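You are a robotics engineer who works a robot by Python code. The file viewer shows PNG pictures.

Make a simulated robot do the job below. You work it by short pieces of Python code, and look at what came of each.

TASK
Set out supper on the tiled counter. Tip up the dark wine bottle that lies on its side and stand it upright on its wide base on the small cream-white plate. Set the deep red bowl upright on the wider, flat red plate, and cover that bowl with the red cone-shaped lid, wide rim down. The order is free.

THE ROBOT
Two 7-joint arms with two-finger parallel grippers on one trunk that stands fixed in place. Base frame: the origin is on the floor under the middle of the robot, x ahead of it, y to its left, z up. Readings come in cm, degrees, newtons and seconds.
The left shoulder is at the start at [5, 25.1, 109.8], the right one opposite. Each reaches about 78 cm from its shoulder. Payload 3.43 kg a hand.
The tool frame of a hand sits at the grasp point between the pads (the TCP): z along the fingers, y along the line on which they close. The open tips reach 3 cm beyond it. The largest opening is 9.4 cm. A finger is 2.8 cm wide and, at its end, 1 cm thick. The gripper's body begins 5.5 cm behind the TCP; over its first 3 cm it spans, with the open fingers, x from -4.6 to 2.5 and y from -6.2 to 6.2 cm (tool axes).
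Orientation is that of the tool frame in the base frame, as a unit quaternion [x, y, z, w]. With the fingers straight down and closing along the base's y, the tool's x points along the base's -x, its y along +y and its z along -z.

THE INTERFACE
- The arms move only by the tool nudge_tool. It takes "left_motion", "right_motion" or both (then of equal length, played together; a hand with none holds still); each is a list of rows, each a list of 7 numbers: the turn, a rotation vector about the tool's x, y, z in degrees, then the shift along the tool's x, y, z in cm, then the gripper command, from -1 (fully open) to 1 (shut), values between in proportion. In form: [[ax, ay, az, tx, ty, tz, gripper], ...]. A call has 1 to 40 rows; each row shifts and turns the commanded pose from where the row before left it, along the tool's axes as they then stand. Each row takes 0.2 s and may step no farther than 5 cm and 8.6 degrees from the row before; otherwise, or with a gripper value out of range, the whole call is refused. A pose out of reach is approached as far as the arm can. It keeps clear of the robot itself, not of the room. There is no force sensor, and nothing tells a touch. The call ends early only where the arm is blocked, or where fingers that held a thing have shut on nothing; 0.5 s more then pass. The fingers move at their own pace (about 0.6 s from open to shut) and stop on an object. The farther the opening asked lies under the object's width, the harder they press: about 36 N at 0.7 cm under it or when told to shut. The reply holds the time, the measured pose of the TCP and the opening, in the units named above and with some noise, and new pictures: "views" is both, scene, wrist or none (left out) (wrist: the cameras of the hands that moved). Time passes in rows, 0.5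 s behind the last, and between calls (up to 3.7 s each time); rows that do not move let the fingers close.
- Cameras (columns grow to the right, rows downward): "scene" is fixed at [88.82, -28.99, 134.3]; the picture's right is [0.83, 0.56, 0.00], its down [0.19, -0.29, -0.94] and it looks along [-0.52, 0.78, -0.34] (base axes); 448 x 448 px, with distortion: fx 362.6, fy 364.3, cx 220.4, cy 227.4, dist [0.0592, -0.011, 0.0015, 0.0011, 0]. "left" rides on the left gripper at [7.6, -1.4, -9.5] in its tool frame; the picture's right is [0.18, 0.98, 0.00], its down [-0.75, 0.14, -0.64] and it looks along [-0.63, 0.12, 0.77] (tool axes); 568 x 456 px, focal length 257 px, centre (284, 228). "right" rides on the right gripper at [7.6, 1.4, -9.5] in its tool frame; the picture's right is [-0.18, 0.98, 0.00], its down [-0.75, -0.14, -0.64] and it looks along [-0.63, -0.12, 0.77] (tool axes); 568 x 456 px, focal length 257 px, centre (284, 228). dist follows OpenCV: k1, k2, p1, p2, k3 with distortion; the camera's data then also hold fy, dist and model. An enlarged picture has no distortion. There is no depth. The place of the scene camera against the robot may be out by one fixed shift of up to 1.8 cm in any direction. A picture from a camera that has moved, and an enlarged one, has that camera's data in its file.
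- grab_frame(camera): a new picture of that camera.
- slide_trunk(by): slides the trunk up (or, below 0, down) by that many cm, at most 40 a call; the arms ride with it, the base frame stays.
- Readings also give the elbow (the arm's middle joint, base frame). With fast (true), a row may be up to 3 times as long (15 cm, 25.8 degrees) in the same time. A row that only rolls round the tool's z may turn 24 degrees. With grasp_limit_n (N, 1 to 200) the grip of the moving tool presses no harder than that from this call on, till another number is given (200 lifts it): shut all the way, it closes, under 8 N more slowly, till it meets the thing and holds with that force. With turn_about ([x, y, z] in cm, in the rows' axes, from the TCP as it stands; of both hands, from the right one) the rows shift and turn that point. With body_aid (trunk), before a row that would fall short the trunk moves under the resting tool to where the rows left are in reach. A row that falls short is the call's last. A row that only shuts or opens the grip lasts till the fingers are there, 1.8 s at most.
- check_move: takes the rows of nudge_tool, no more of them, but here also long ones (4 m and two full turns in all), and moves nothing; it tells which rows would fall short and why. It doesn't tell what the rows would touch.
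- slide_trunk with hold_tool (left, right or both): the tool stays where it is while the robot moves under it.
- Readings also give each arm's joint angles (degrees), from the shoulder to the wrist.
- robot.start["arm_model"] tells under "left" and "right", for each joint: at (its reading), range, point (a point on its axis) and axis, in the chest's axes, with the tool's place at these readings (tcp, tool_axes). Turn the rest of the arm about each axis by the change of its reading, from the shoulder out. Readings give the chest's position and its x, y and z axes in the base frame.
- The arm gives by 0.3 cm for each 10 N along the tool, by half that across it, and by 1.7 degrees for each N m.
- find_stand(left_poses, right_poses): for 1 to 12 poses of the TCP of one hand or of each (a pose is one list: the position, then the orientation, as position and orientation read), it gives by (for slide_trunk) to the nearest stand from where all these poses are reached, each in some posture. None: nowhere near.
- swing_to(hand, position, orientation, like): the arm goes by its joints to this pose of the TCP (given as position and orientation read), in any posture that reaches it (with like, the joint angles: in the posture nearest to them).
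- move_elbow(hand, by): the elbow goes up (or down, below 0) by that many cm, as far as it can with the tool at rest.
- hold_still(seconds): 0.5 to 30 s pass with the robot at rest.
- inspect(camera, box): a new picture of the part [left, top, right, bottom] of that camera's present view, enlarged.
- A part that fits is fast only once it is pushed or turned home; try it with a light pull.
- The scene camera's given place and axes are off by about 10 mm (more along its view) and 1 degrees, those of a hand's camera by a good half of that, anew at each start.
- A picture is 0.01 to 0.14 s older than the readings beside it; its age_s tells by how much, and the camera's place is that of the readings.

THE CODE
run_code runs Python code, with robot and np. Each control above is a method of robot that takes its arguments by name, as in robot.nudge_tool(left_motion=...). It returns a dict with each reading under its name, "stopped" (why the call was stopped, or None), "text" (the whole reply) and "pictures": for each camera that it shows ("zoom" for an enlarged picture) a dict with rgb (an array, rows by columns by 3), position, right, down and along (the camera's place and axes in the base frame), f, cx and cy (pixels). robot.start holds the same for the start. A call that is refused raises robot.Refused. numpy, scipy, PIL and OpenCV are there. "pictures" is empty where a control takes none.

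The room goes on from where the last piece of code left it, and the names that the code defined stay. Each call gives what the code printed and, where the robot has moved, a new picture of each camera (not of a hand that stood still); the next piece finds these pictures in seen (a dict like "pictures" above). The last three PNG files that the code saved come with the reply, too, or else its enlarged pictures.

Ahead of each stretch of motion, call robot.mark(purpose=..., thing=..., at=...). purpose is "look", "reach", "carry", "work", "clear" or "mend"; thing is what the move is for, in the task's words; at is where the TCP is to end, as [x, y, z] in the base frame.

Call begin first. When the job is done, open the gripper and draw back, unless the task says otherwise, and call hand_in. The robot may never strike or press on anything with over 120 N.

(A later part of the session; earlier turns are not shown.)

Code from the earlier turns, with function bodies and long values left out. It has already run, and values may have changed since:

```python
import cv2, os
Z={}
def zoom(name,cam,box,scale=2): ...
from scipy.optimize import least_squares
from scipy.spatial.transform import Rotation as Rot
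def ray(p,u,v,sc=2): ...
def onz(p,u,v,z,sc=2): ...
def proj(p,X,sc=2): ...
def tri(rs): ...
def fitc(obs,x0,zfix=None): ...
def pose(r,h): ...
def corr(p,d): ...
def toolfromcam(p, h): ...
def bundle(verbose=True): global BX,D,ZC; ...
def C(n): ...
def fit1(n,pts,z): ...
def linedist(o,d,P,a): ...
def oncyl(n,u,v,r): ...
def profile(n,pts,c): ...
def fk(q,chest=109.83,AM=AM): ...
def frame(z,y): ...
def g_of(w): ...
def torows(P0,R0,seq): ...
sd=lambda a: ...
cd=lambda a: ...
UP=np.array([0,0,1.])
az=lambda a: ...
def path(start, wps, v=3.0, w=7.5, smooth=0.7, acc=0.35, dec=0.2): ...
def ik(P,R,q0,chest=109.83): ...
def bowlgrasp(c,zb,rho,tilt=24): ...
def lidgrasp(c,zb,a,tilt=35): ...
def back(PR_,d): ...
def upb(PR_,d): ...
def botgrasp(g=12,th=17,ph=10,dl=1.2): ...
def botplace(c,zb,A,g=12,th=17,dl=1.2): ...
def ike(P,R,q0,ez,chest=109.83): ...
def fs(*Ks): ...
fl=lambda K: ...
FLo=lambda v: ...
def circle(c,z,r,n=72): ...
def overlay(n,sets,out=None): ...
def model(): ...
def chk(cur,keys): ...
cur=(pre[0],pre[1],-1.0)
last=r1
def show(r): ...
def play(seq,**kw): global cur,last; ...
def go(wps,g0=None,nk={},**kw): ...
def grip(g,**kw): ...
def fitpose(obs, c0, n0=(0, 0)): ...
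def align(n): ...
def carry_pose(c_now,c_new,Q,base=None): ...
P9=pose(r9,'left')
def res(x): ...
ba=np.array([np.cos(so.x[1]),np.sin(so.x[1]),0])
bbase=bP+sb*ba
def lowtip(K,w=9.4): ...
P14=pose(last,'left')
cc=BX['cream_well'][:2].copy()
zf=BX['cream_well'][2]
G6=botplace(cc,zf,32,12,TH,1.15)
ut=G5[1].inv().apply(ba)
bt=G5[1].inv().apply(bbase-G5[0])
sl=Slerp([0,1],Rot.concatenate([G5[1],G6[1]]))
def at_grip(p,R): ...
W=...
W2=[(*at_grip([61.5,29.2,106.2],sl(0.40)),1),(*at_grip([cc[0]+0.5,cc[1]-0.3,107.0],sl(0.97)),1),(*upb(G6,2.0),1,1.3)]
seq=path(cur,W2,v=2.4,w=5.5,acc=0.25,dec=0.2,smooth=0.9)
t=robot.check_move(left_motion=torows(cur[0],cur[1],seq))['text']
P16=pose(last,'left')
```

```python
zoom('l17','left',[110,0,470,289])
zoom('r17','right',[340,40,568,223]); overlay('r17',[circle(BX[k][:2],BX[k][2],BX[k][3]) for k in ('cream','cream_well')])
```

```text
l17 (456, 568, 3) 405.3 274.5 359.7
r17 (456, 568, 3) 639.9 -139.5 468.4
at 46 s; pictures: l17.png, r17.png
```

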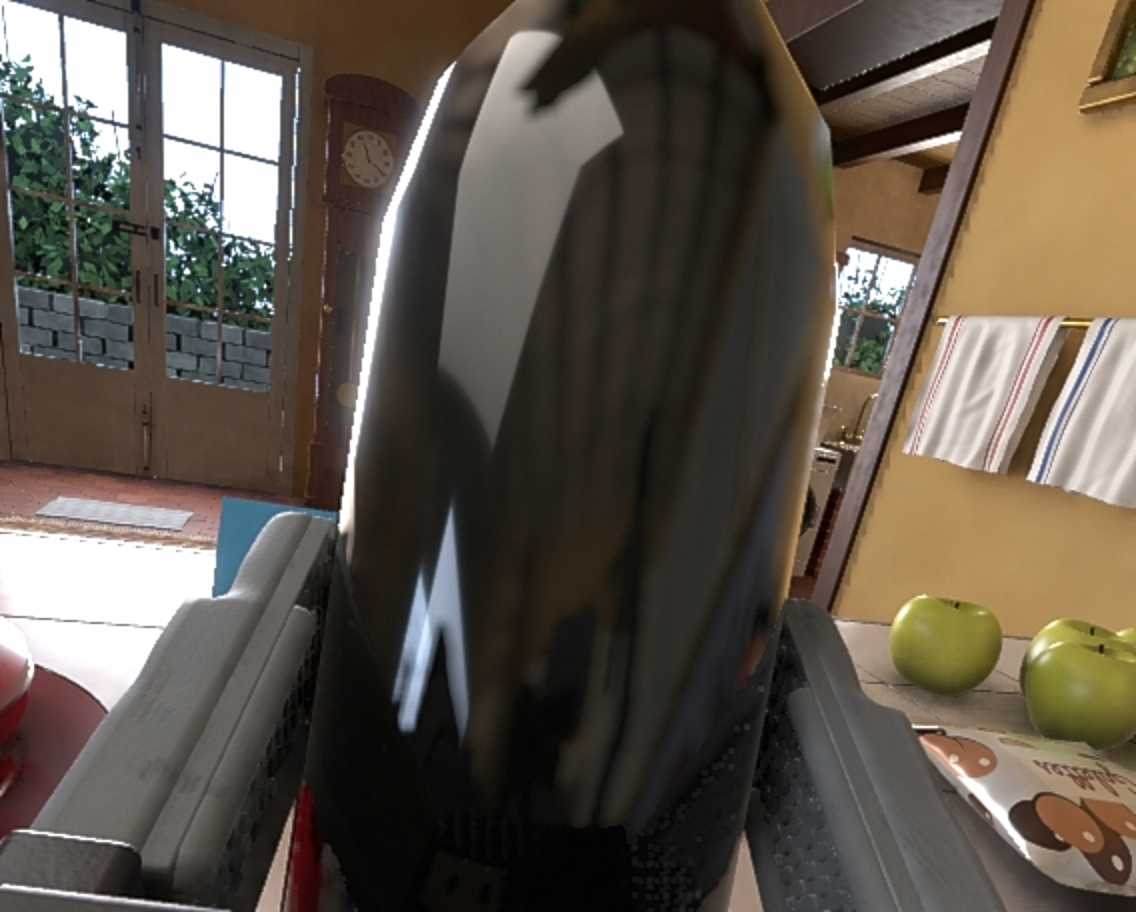

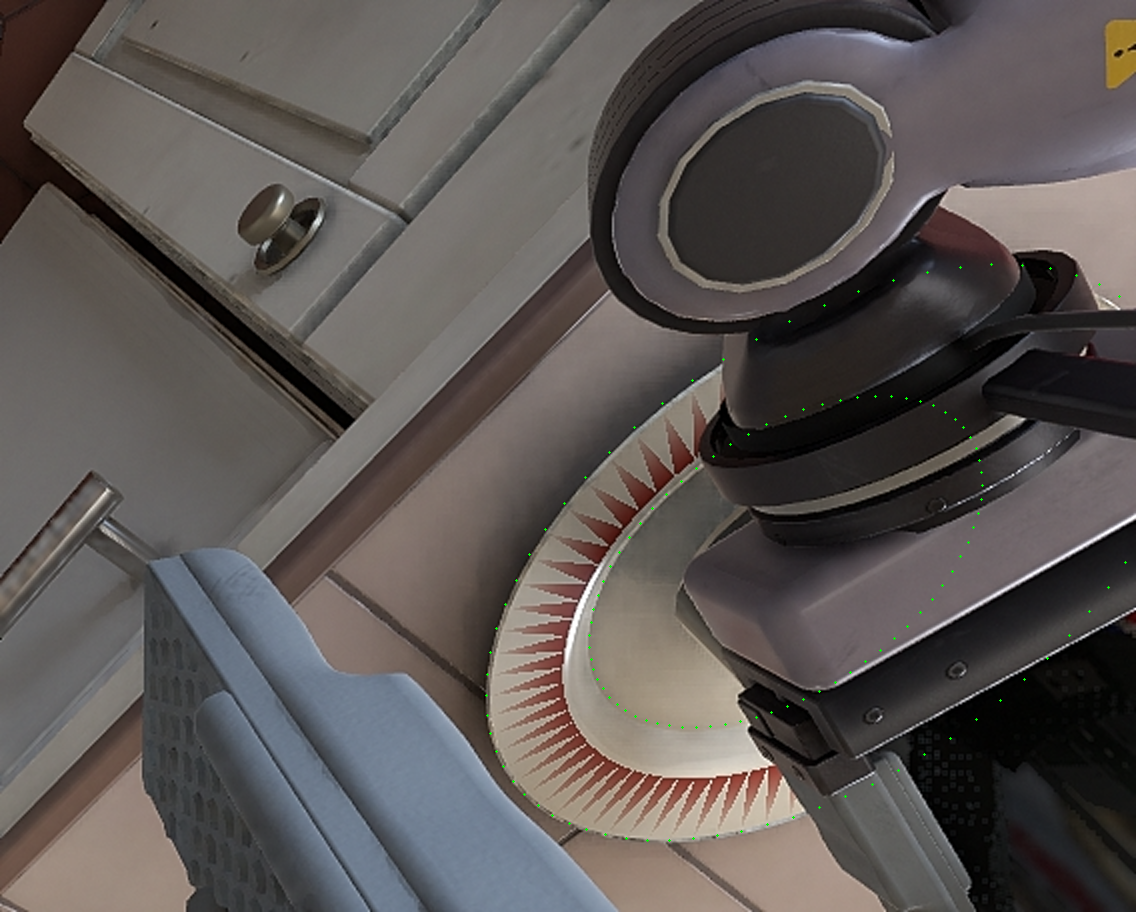

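```python
def fitbot(sil,tops,ring,b0,u0):
    def f(x):
        b=x[:3];u=np.array([x[3],x[4],1]);u/=np.linalg.norm(u);r=[]
        for n,rad,pts in sil:
            r+=[linedist(*ray(C(n),*p),b,u)-rad for p in pts]
        for n,p in tops:
            o,d=ray(C(n),*p); r+=list(np.cross(b+30.15*u-o,d))
        for n,pts in ring:
            e1=np.cross([0,1,0],u);e1/=np.linalg.norm(e1);e2=np.cross(u,e1); t=np.linspace(0,2*np.pi,361)
            U=proj(C(n),b+0.55*u+3.7*(np.outer(np.cos(t),e1)+np.outer(np.sin(t),e2))); sc=np.linalg.norm(b-Z[n]['position'])/(2*Z[n]['f'])
            for uv in pts:
                i=np.argmin(np.linalg.norm((U[:-1]+U[1:])/2-uv,axis=1)); d=U[i+1]-U[i]; d/=np.linalg.norm(d); e=uv-U[i]; r.append((d[0]*e[1]-d[1]*e[0])*sc)
        return np.array(r)
    so=least_squares(f,np.r_[b0,u0].astype(float)); x=so.x;u=np.array([x[3],x[4],1]);u/=np.linalg.norm(u)
    print('base',x[:3].round(2),'u',u.round(3),'tilt %.1f az %.0f'%(np.degrees(np.arccos(u[2])),np.degrees(np.arctan2(u[1],u[0]))),so.fun.round(2)); return x[:3],u
sil=[('s17a',3.7,[(197,452),(225,385),(540,620),(605,485),(650,390)]),('s17b',3.7,[(62,715),(5,850),(475,790),(445,875)]),
('s17b',1.48,[(353,354),(418,205),(514,422),(580,275)]),('l17',3.7,[(382,225),(342,490),(298,790),(838,290),(812,450),(790,575),(740,840)])]
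b17,u17=fitbot(sil,[('s17b',(541,140))],[('s17a',[(205,497),(232,535),(275,572),(335,607),(400,629),(460,640),(510,636)])],[49,33,93],[.35,.22])
P,R=P16
bt2=R.inv().apply(b17-P); ut2=R.inv().apply(u17); print('tool: before',bt.round(2),ut.round(3),'now',bt2.round(2),ut2.round(3))
a1=np.arctan2(ut[2],ut[0]);a2=np.arctan2(ut2[2],ut2[0]);dA=a2-a1
M=np.array([[np.cos(dA),-np.sin(dA)],[np.sin(dA),np.cos(dA)]])
piv=np.linalg.solve(np.eye(2)-M,bt2[[0,2]]-M@bt[[0,2]]); print('turn',np.degrees(dA),'pivot xz',piv)
for pt in ([piv[0],0,piv[1]],[-1.15,0,0.25],[1.15,0,0.25],[-4.6,0,-5.5]):
    d=np.array(pt)-bt2; print(pt,'along %.2f across %.2f'%(d@ut2,d@np.cross(ut2,[0,1,0])))
print('low',b17[2]-3.3*np.hypot(*u17[:2]),zf)
print('base face r', [ (oncyl('s_low',*p,3.3)) for p in [(385,280)]])
for p in [(338,240),(385,280),(355,160),(378,385),(346,310)]:
    o,d=ray(C('s_low'),*p); t=((bbase-o)@ba)/(d@ba); print(np.linalg.norm(o+t*d-bbase))
```

```text
base [49.2  33.62 92.36] u [0.286 0.178 0.942] tilt 19.7 az 32 [-0.06 -0.05 -0.08 -0.04 -0.03 -0.06 -0.07 -0.17 -0.02 -0.01 -0.    0.03
  0.02 -0.1  -0.04  0.01 -0.06 -0.02 -0.01 -0.04  0.08  0.03 -0.   -0.02
  0.01  0.03  0.04  0.    0.01  0.01]
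tool: before [-11.54  -0.    -2.16] [ 0.961 -0.     0.276] now [-10.61  -0.31  -5.62] [0.817 0.    0.577]
turn 19.262757225709663 pivot xz [-0.8704134 -1.1635867]
[np.float64(-0.8704134024825578), 0, np.float64(-1.1635866980196237)] along 10.53 across -1.98
[-1.15, 0, 0.25] along 11.11 across -0.67
[1.15, 0, 0.25] along 12.99 across -2.00
[-4.6, 0, -5.5] along 4.98 across -3.37
low 91.24920946001289 90.40445091114826
base face r [np.float64(-6.2)]
3.2107177364520547
3.2974205281542637
2.9802576849666367
3.3443031710280136
3.1963707872332487
at 46 s; pictures: none, as the robot has not moved
```

```python
def intool(n,uv,PR_,y):
    o,d=ray(C(n),*uv); o=PR_[1].inv().apply(o-PR_[0]); d=PR_[1].inv().apply(d); return (o+d*(y-o[1])/d[1]).round(2)
print('bolts s14',intool('s14',(517,485),P14,5.45),intool('s14',(576,462),P14,5.45))
print('bolts s17',intool('s17a',(264,217),P16,5.45),intool('s17a',(242,138),P16,5.45))
print('bolts s9b',intool('s9b',(241,232),P9,-(3.38+1.66)),intool('s9b',(300,201),P9,-(3.38+1.66)))
def oncyl2(n,uv,b,u,r=3.72):
    o,d=ray(C(n),*uv); oo=o-b; oo2=oo-(oo@u)*u; dd=d-(d@u)*u
    A=dd@dd;B=2*oo2@dd;Cc=oo2@oo2-r*r; t=(-B-np.sqrt(max(B*B-4*A*Cc,0)))/(2*A); return o+t*d
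L0=oncyl2('s14',(339,729),bbase,ba); print('label',(L0-bbase)@ba,P14[1].inv().apply(L0-P14[0]), 'base in tool',P14[1].inv().apply(bbase-P14[0]))
L1=oncyl2('s17a',(561,389),b17,u17); print('label',(L1-b17)@u17,P16[1].inv().apply(L1-P16[0]))
o=C('s17a')['position']; d=(b17-o)/np.linalg.norm(b17-o); yv=P16[1].apply([0,1,0])
b17b=b17+d*((P16[0]-b17)@yv)/(d@yv); print(b17b,P16[1].inv().apply(b17b-P16[0]))
# shoulder and label edge along the bottle, from the hand camera
def along(n,uv,PR_,b,u):
    o,d=ray(C(n),*uv); b=PR_[0]+PR_[1].apply(b);u=PR_[1].apply(u); A=np.array([[d@d,-d@u],[d@u,-u@u]]); return np.linalg.solve(A,[(b-o)@d,(b-o)@u])[1].round(2)
print(along('l14',(440,97),P14,bt,ut),along('l14',(810,140),P14,bt,ut),along('l17',(383,217),P16,bt2,ut2),along('l17',(839,283),P16,bt2,ut2))
```

```text
bolts s14 [-0.61  5.45 -4.78] [ 0.92  5.45 -4.79]
bolts s17 [-0.92  5.45 -4.92] [ 0.6   5.45 -4.92]
bolts s9b [ 0.72 -5.04 -4.82] [-0.81 -5.04 -4.82]
label 6.076451625074462 [-5.99907463  3.51973883  0.7811518 ] base in tool [-11.45351103   0.0742747   -2.24201952]
label 6.0683044468823795 [-6.49626735  3.1126739  -0.93016366]
[49.362375   33.35787802 92.53716239] [-1.04389755e+01  3.80949907e-15 -5.57369999e+00]
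18.61 19.14 19.14 19.27
at 46 s; pictures: none, as the robot has not moved
```

```python
bt3=np.array([-10.26,0,-5.48]); P,R=P16
b=P+R.apply(bt3); A_=az(32); tl=19.7
edge=b+3.25*(cd(tl)*A_-sd(tl)*UP); pv=P+R.apply([-1.15,0,0.25]); v_=pv-edge
rad=np.hypot(v_@A_,v_[2]); a0=np.degrees(np.arctan2(v_@A_,v_[2])); print(edge,pv,rad,a0)
edgeT=np.r_[cc,zf]+3.25*A_; offs=cur[0]-pv; Rk=cur[1]
def arc(done,pre_): return edgeT+rad*(sd(a0-done)*A_+cd(a0-done)*UP)+offs-UP*pre_,Rk,1
robot.mark(purpose='mend',thing='dark wine bottle',at=FLo(arc(19.7,0.1)[0]))
seq=path(cur,[(arc(0,-0.9)[0]-0.4*A_,Rk,1,1.3),(*arc(0,0.12),0.5)],smooth=0.5,dec=0.3)
seq+=path(seq[-1],[arc(a,0.15) for a in (3,6,9,12)],v=0.5,smooth=0.3,dec=0.3)
print(len(seq),seq[-1][0])
play(seq)
zoom('s18a','scene',[205,245,280,320]); zoom('s18b','scene',[220,150,295,225]); zoom('l18','left',[110,0,470,289])
```

```text
[51.99303279 35.00154231 91.63917534] [ 52.00472273  35.00390765 103.0494948 ] 11.410324918147627 0.05607429205155213
16 [ 52.61084882  35.43771246 102.45572243]
stopped None t 49.1 P [ 52.49  35.44 102.63] dP [-0.12  0.    0.17] dR [-0.    0.41  0.03] w 7.57 q [92.3, 54.4, -118.3, 116.0, -23.9, -101.7, -68.0] elb [23.88, 48.34, 109.56] chest [0.12, -0.01, 109.68]
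s18a (448, 448, 3) 2170.3 92.0 -103.0
s18b (448, 448, 3) 2172.6 2.3 461.6
l18 (456, 568, 3) 405.3 274.5 359.7
at 49 s; pictures: scene, left, s18a.png, s18b.png, l18.png
```

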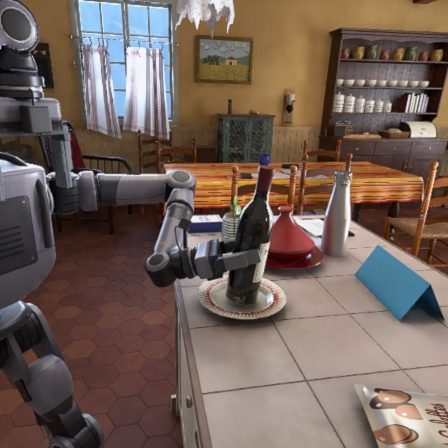

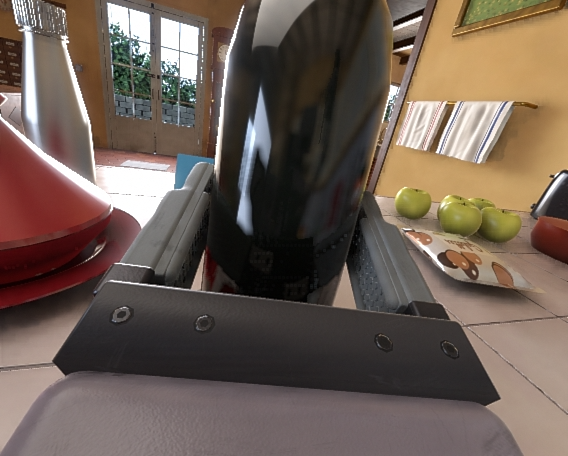

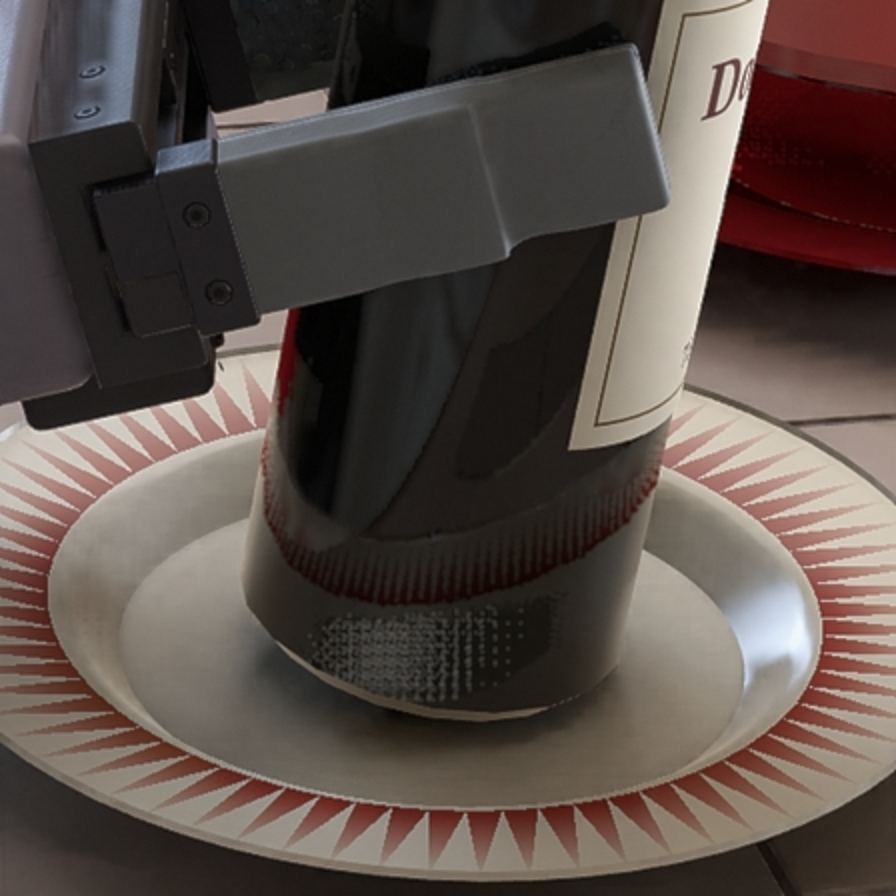

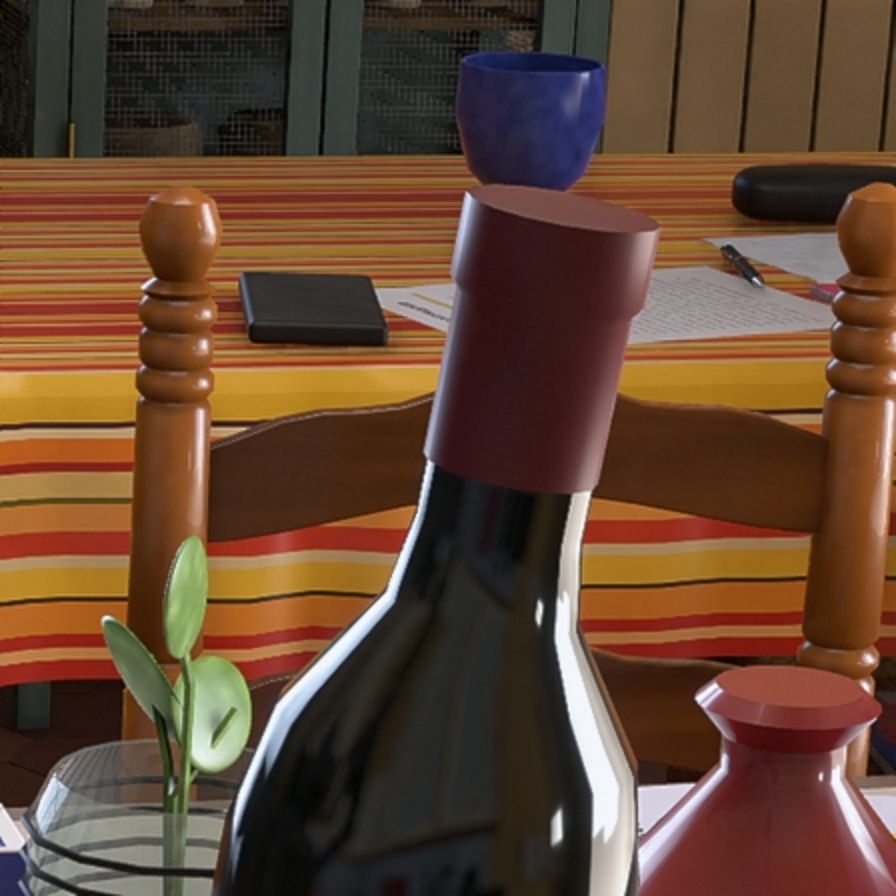

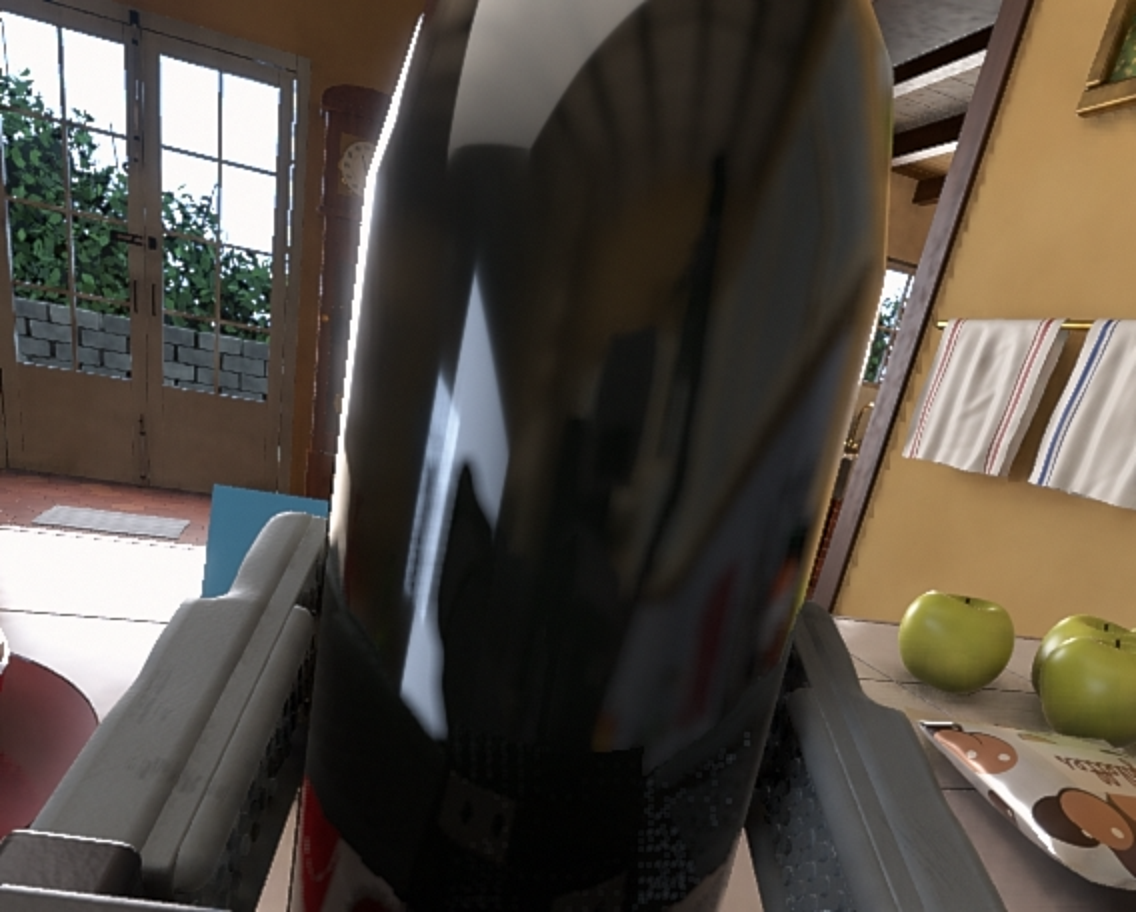

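```python
sil=[('s18a',3.7,[(242,585),(268,425),(288,315),(620,655),(660,480),(715,250)]),('s18b',1.48,[(425,455),(458,292),(597,485),(631,325)]),('l18',3.7,[(364,190),(335,470),(300,790),(884,280),(855,420),(815,575),(742,840)])]
b18,u18=fitbot(sil,[('s18b',(563,210))],[('s18a',[(275,638),(350,686),(430,708),(510,711),(585,692)])],[52,35,91],[.1,.06])
left_t=np.degrees(np.arctan2(u18@A_,u18[2])); print('left',left_t)
assert 3<left_t<12
end=12+left_t
go([arc(a,0.15) for a in np.linspace(12,end,4)[1:]],v=0.5,smooth=0.3,dec=0.3)
zoom('s19a','scene',[205,245,280,320]); zoom('s19b','scene',[210,150,285,225]); zoom('l19','left',[110,0,470,289])
```

```text
base [52.23 35.47 90.66] u [0.113 0.071 0.991] tilt 7.6 az 32 [-0.04  0.03  0.04 -0.03 -0.    0.07  0.02  0.01  0.    0.01 -0.07 -0.04
  0.03 -0.08  0.01  0.01 -0.05  0.04  0.02  0.02  0.01  0.05  0.03 -0.01
 -0.03]
left 7.636650446814162
stopped None t 50.3 P [ 51.36  34.75 102.17] dP [-0.01  0.09  0.13] dR [ 0.11  0.47 -0.06] w 7.57 q [91.3, 54.1, -118.5, 118.3, -24.8, -104.6, -68.3] elb [24.05, 48.12, 109.12] chest [0.12, 0.01, 109.68]
s19a (448, 448, 3) 2170.3 92.0 -103.0
s19b (448, 448, 3) 2170.3 62.2 461.3
l19 (456, 568, 3) 405.3 274.5 359.7
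at 50 s; pictures: scene, left, s19a.png, s19b.png, l19.png
```

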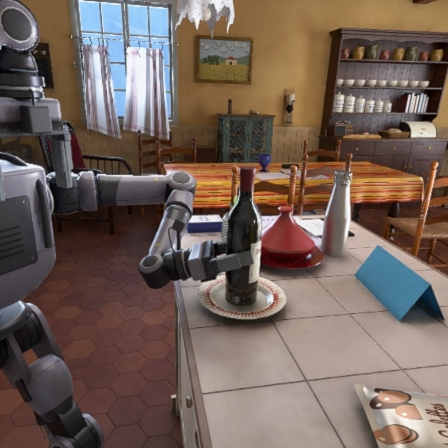

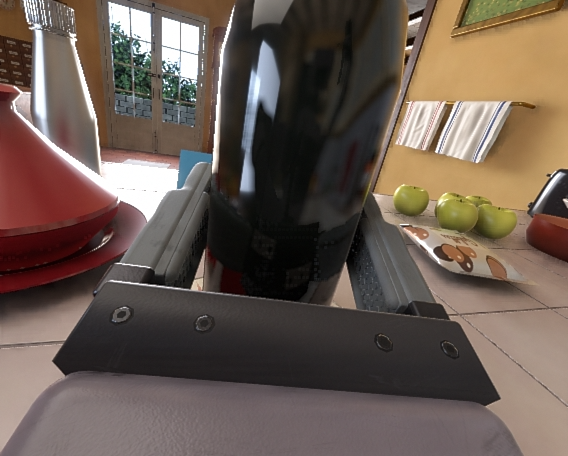

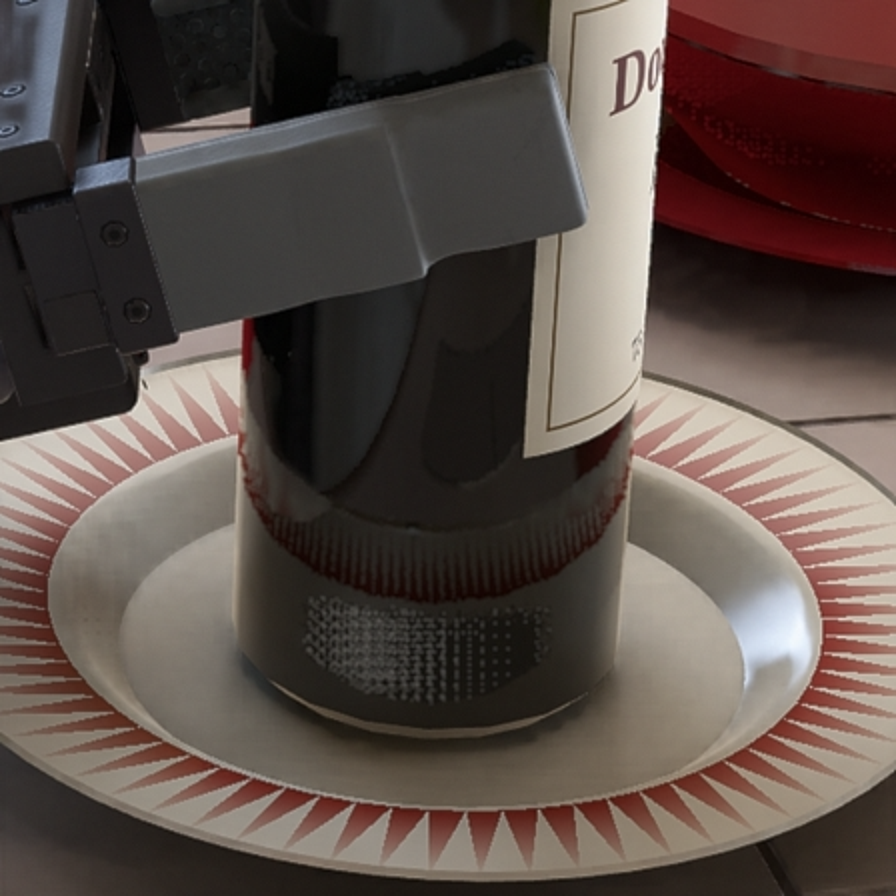

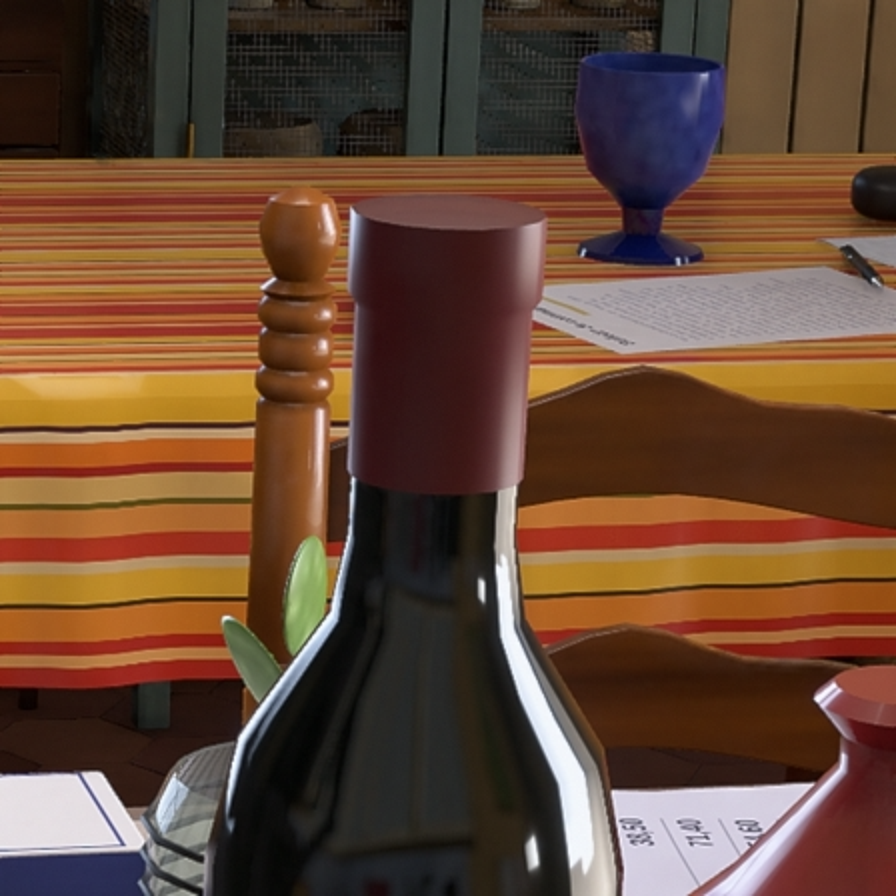

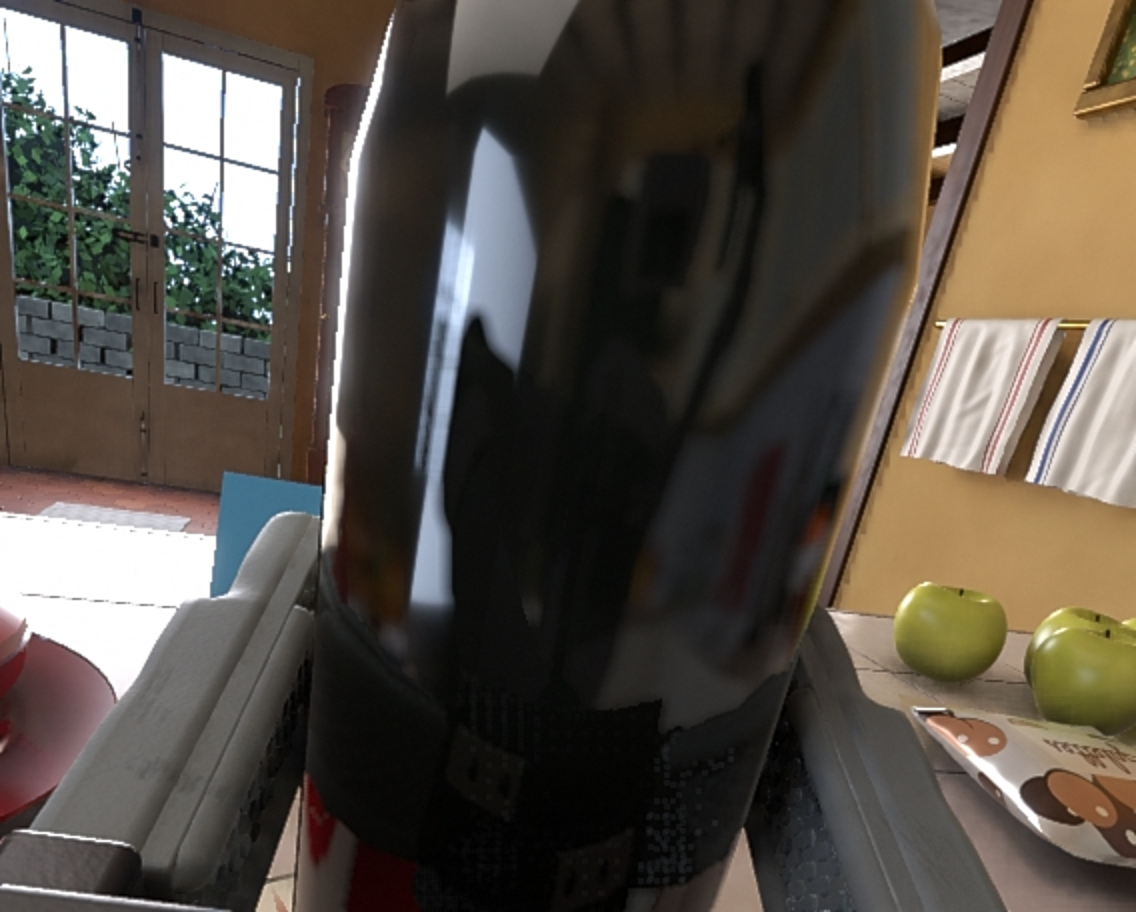

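```python
sil=[('s19a',3.7,[(232,620),(238,440),(243,325),(620,645),(633,460),(652,240)]),('s19b',1.48,[(348,470),(354,310),(524,478),(534,316)]),('l19',3.7,[(349,160),(326,470),(301,790),(917,270),(875,410),(825,575),(742,840)])]
b19,u19=fitbot(sil,[('s19b',(448,212))],[('s19a',[(275,688),(350,718),(430,729),(510,724),(580,697)])],[52,35,91],[0,0])
assert u19[2]>cd(2.5)
Wr=[(cur[0]-6.5*A_+UP*2,Rk,-1,1.5),(cur[0]-12*A_+UP*6,Rk,-1,2.2)]
seq=path((cur[0],cur[1],-1),Wr)
q=np.array(last['left_joint angles'])
for P,R,g in seq: q,e=ik(P,R,q)
print(q.round(0),e,fk(q)[2][[3,5]].round(0))
t=robot.check_move(left_motion=torows(cur[0],cur[1],seq))['text']; print(len(seq),t)
if t.startswith('every') and fk(q)[2][3][2]>100:
    robot.mark(purpose='clear',thing='dark wine bottle',at=FLo(Wr[-1][0]))
    grip(-1.0)
    assert last['left_grip_width']>9.2
    play(seq)
    zoom('s20','scene',[150,150,448,448]); zoom('s20b','scene',[185,160,355,330]); zoom('l20','left',[0,0,568,456])
```

```text
base [52.22 35.39 90.2 ] u [-0.001  0.011  1.   ] tilt 0.6 az 97 [ 0.01  0.03  0.02  0.02  0.02  0.08  0.03  0.06  0.05  0.05 -0.06 -0.01
  0.07 -0.03 -0.01  0.   -0.    0.04  0.03  0.03  0.06  0.02 -0.    0.01
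 -0.02]
[  58.   51.  -76.  142.  -43. -115. -107.] 5.619889657579412e-05 [[ 22.  47. 100.]
 [ 26.  19. 103.]]
12 every row is in reach
at 50 s; pictures: scene
```

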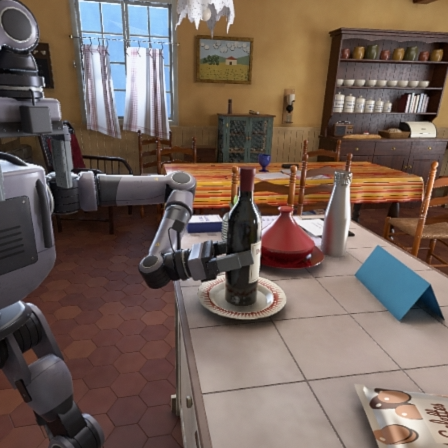

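```python
for bk,upz,yaw,pit in [(10,1.5,0,0),(10,3,-8,0),(11,2,-10,0),(11,3,-5,15),(12,3,-5,25),(11,5,0,25)]:
    Re=Rot.from_euler('z',yaw,degrees=True)*Rot.from_rotvec(np.radians(pit)*az(122))*Rk
    Wr=[(cur[0]-6.5*A_+UP*1.5,Rk,-1,1.5),(cur[0]-bk*A_+UP*upz,Re,-1,2.0)]
    seq=path((cur[0],cur[1],-1),Wr,w=5)
    q=np.array(last['left_joint angles']);ez=[];cl=[];q6=[]
    for P,R,g in seq:
        q,e=ik(P,R,q);ez.append(fk(q)[2][3][2]);q6.append(q[5])
        cl.append(min(np.hypot(*((P+R.apply([x,y,z]))[:2]-cc))-3.75 for x in(-1.4,1.4) for y in(-4.7,4.7) for z in (1,2,3)))
    print(bk,upz,yaw,pit,q.round(0),round(e,2),'min elb %.0f'%min(ez),'q6 %.0f'%min(q6),np.round(cl,1),robot.check_move(left_motion=torows(cur[0],cur[1],seq))['text'][:60])
```

```text
10 1.5 0 0 [  63.   54.  -90.  136.  -43. -115.  -93.] 0.0 min elb 101 q6 -115 [0.9 0.9 0.9 1.3 1.9 2.9 3.9 4.7 5.2 5.5] every row is in reach
10 3 -8 0 [  89.   57. -116.  140.  -32. -114.  -79.] 0.0 min elb 108 q6 -115 [0.9 0.9 0.9 1.1 1.6 2.4 3.1 3.8 4.2 4.6 4.7] every row is in reach
11 2 -10 0 [  87.   57. -118.  141.  -36. -114.  -78.] 0.0 min elb 108 q6 -115 [0.9 0.9 0.9 1.2 1.8 2.6 3.5 4.2 4.8 5.2 5.4] every row is in reach
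11 3 -5 15 [  71.   56.  -85.  144.  -17. -115.  -93.] 0.47 min elb 104 q6 -115 [0.9 0.9 0.9 1.2 1.7 2.6 3.5 4.3 5.  5.6 5.9 6.1] left hand would fall short: row 11 (row 11: joint 4, 6 at it
12 3 -5 25 [  34.   35.  -38.  144.  -26. -110. -130.] 1.31 min elb 90 q6 -115 [0.9 0.9 0.9 1.2 1.7 2.5 3.3 4.1 4.9 5.6 6.1 6.5 6.7 6.8] left hand would fall short: row 11, 12 (row 11: joint 4, 6 a
11 5 0 25 [  38.   31.  -35.  144.  -28. -115. -135.] 0.0 min elb 90 q6 -115 [0.9 0.9 0.9 1.2 1.7 2.5 3.2 3.9 4.7 5.3 5.8 6.1 6.3 6.4] every row is in reach
at 50 s; pictures: scene
```

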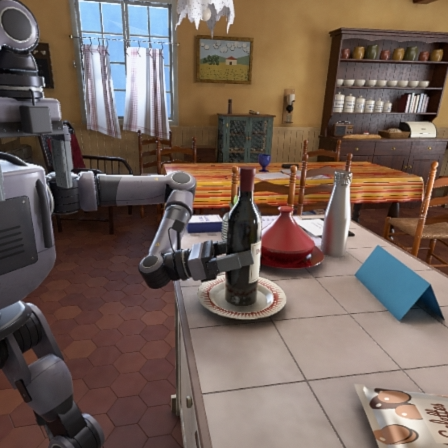

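```python
Re=Rot.from_euler('z',-10,degrees=True)*Rk
Wr=[(cur[0]-6.5*A_+UP*1.5,Rk,-1,1.5),(cur[0]-11*A_+UP*2,Re,-1,2.0)]
seq=path((cur[0],cur[1],-1),Wr,w=5)
robot.mark(purpose='clear',thing='dark wine bottle',at=FLo(Wr[-1][0]))
grip(-1.0)
assert last['left_grip_width']>9.2
play(seq)
zoom('s20','scene',[150,150,448,448]); zoom('s20b','scene',[185,160,355,330]); zoom('l20','left',[0,0,568,456])
```

```text
stopped None t 51.5 P [ 51.36  34.65 102.04] dP [-0.01 -0.01 -0.  ] dR [ 0.02 -0.14 -0.15] w 9.39 q [91.1, 54.1, -118.3, 118.4, -24.3, -104.6, -68.3] elb [24.05, 48.12, 109.12] chest [0.12, -0.02, 109.68]
stopped None t 54.1 P [ 41.97  28.92 104.11] dP [-0.07  0.09  0.07] dR [ 0.14 -0.19  0.01] w 9.39 q [74.6, 60.1, -104.3, 141.4, -40.1, -108.9, -84.0] elb [20.56, 49.97, 104.87] chest [0.03, 0.09, 109.8]
s20 (448, 448, 3) 555.5 107.4 118.4
s20b (448, 448, 3) 962.6 93.9 178.1
l20 (456, 568, 3) 256.9 284.0 228.0
at 54 s; pictures: scene, left, s20.png, s20b.png, l20.png
```

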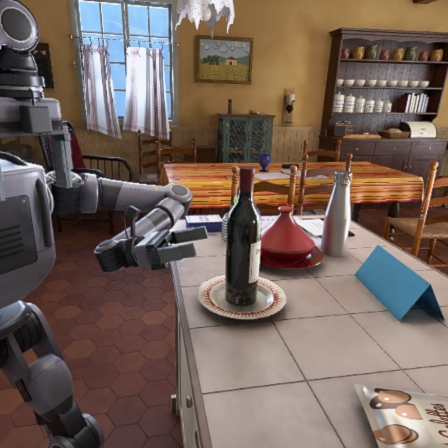

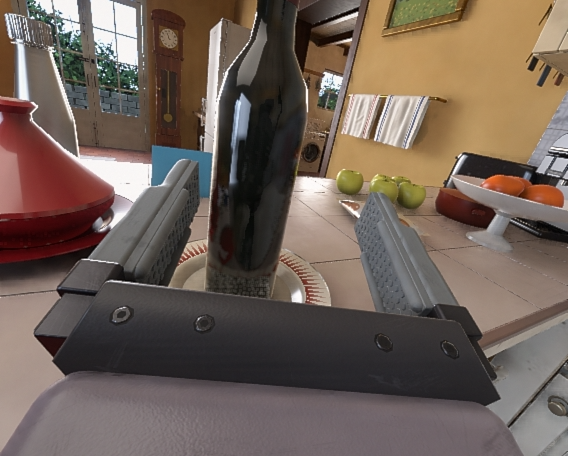

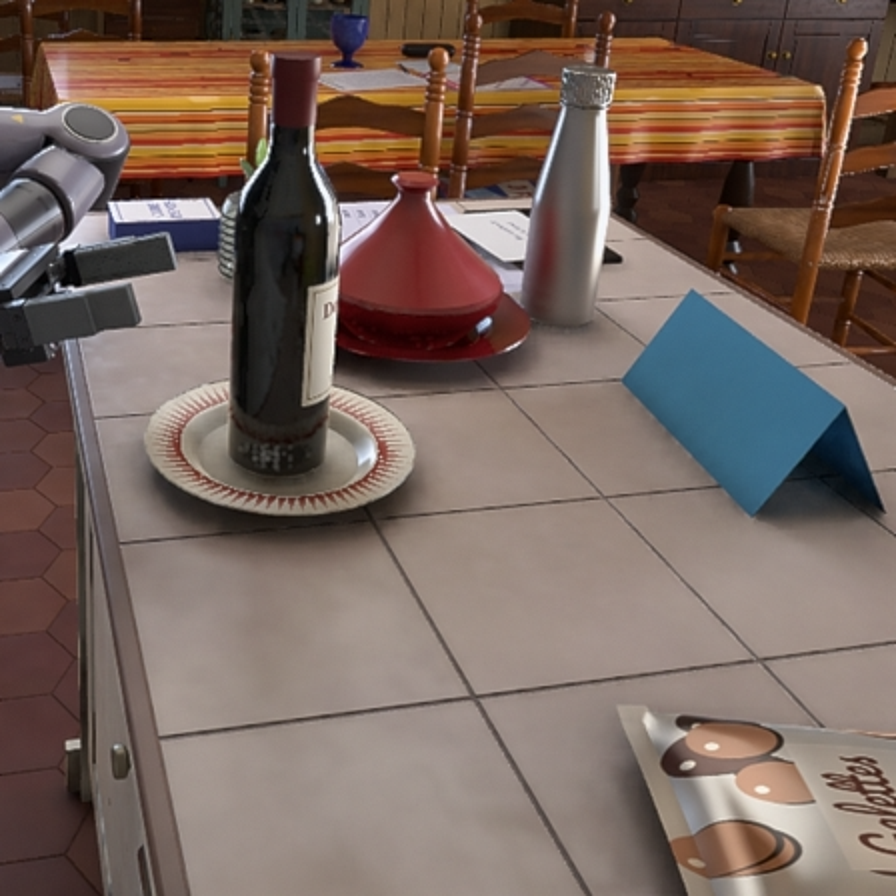

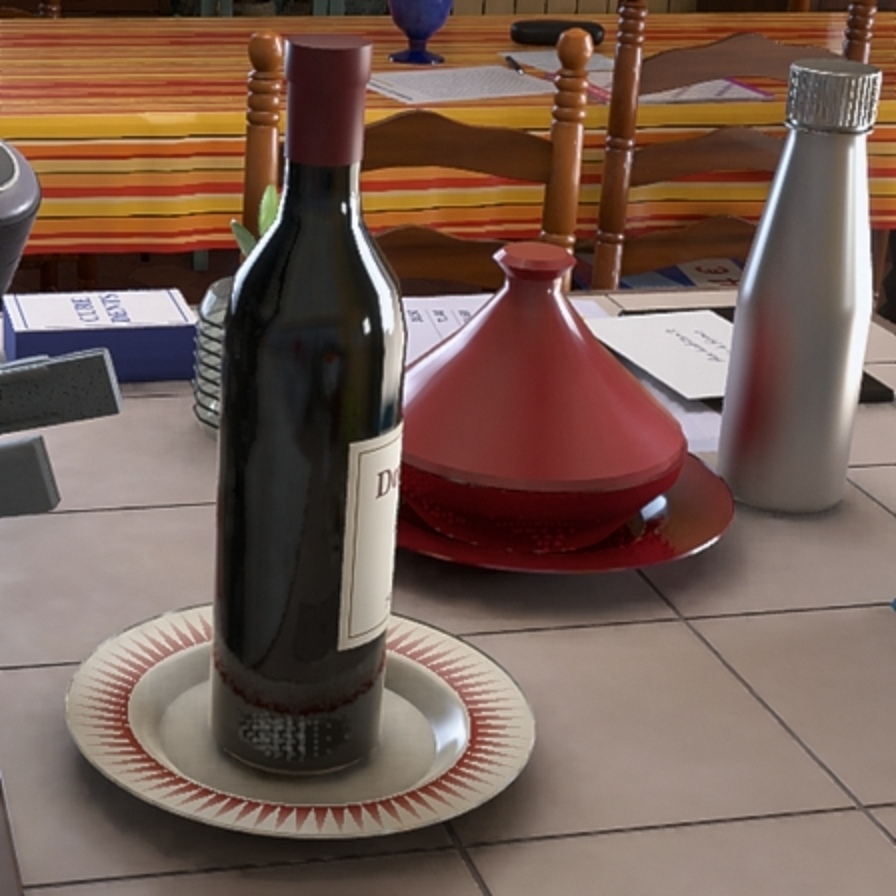

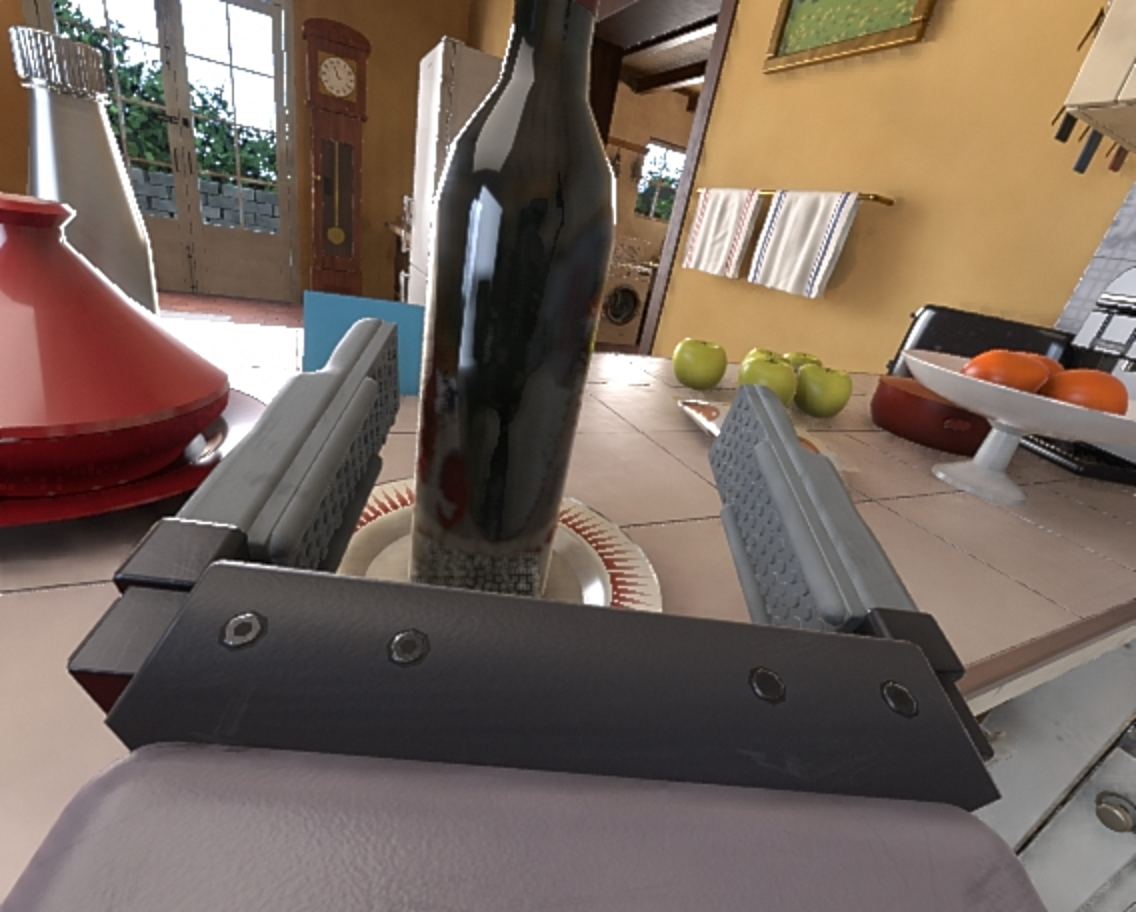

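```python
zoom('l21','left',[0,90,220,267]); zoom('s21','scene',[250,200,326,276]); zoom('l21b','left',[420,140,568,259])
```

```text
l21 (456, 568, 3) 661.7 731.7 355.5
s21 (448, 448, 3) 2151.9 -175.4 161.6
l21b (456, 568, 3) 984.3 -520.3 337.2
at 54 s; pictures: l21.png, s21.png, l21b.png
```

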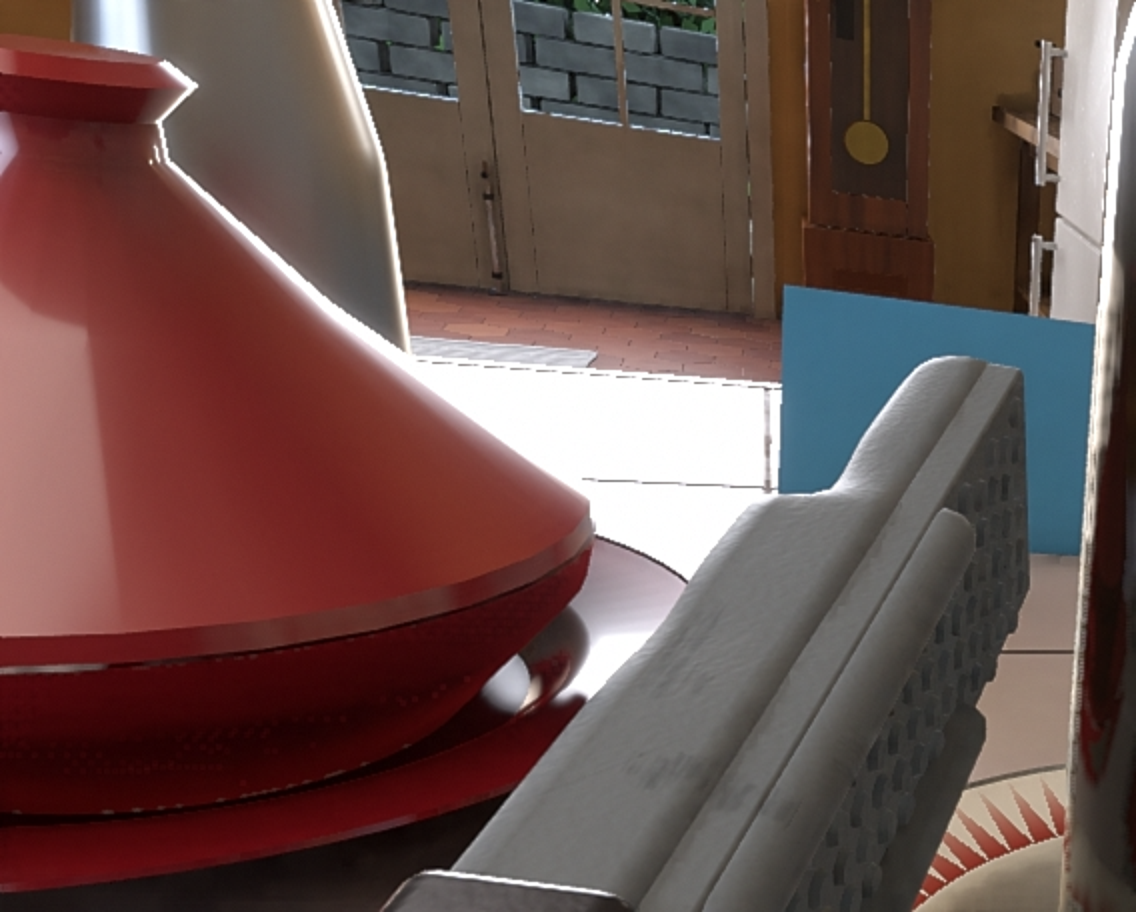

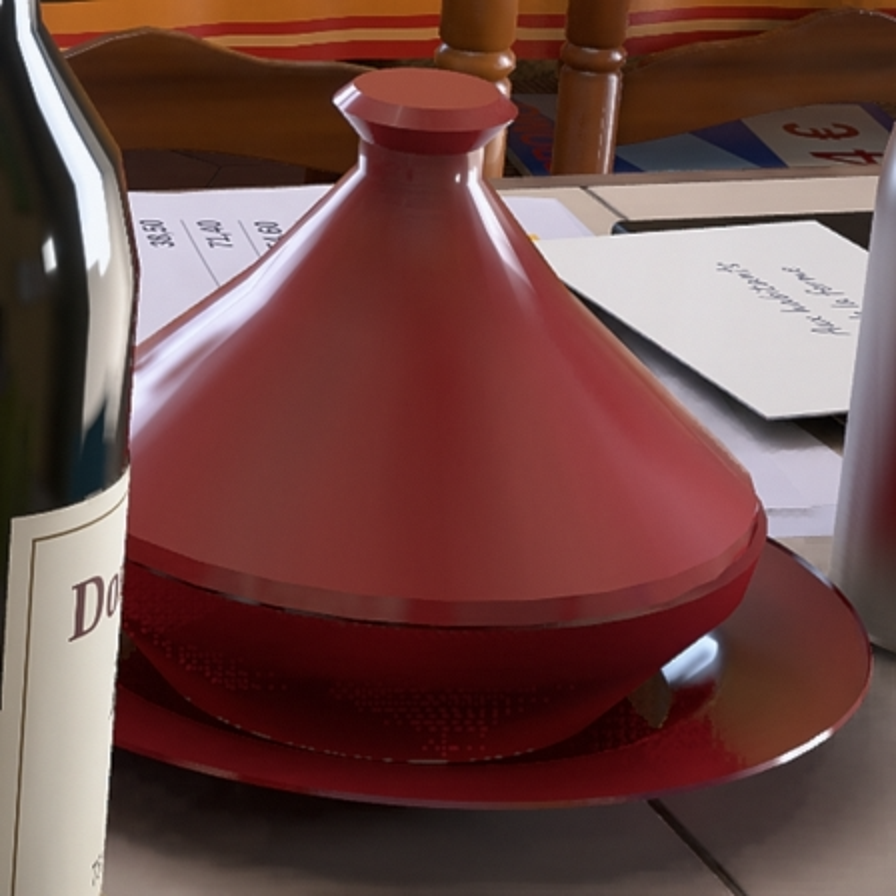

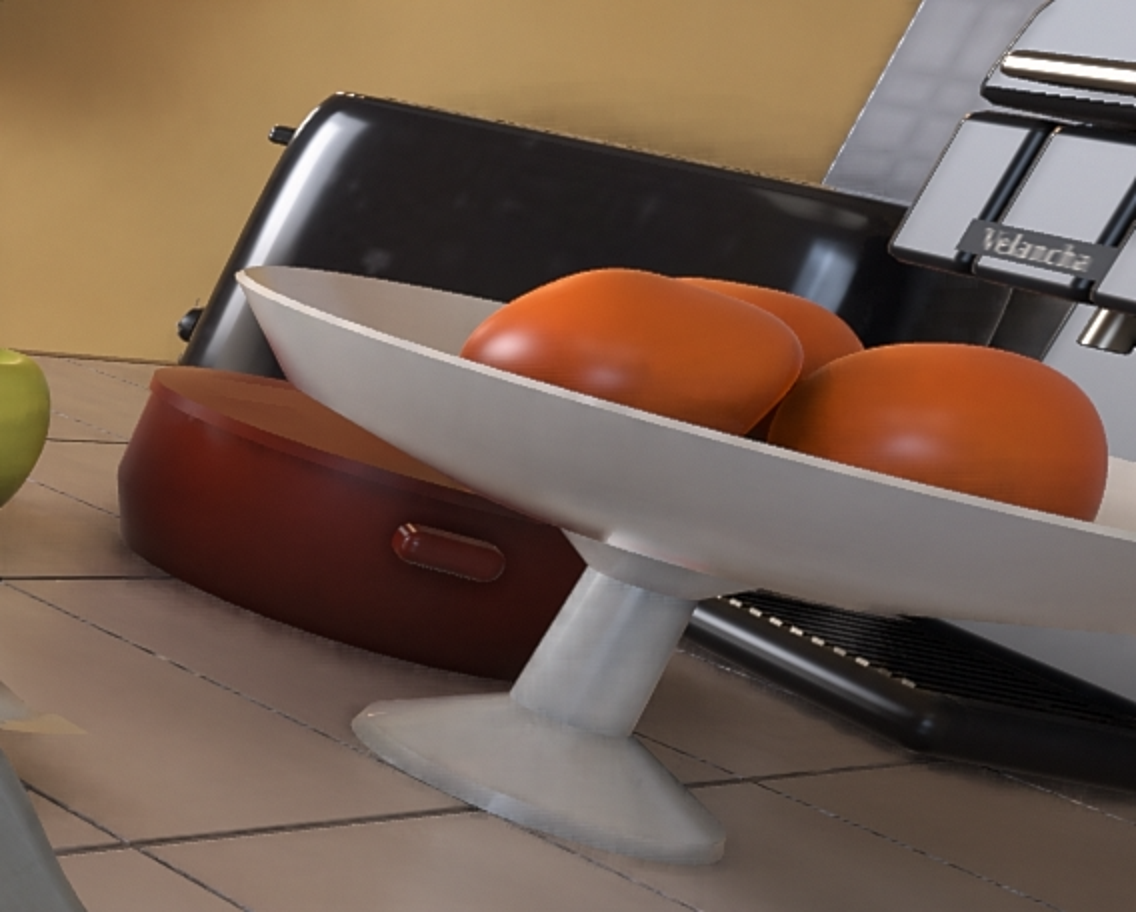

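Request:
hand_in()

```text
Handed in.
```

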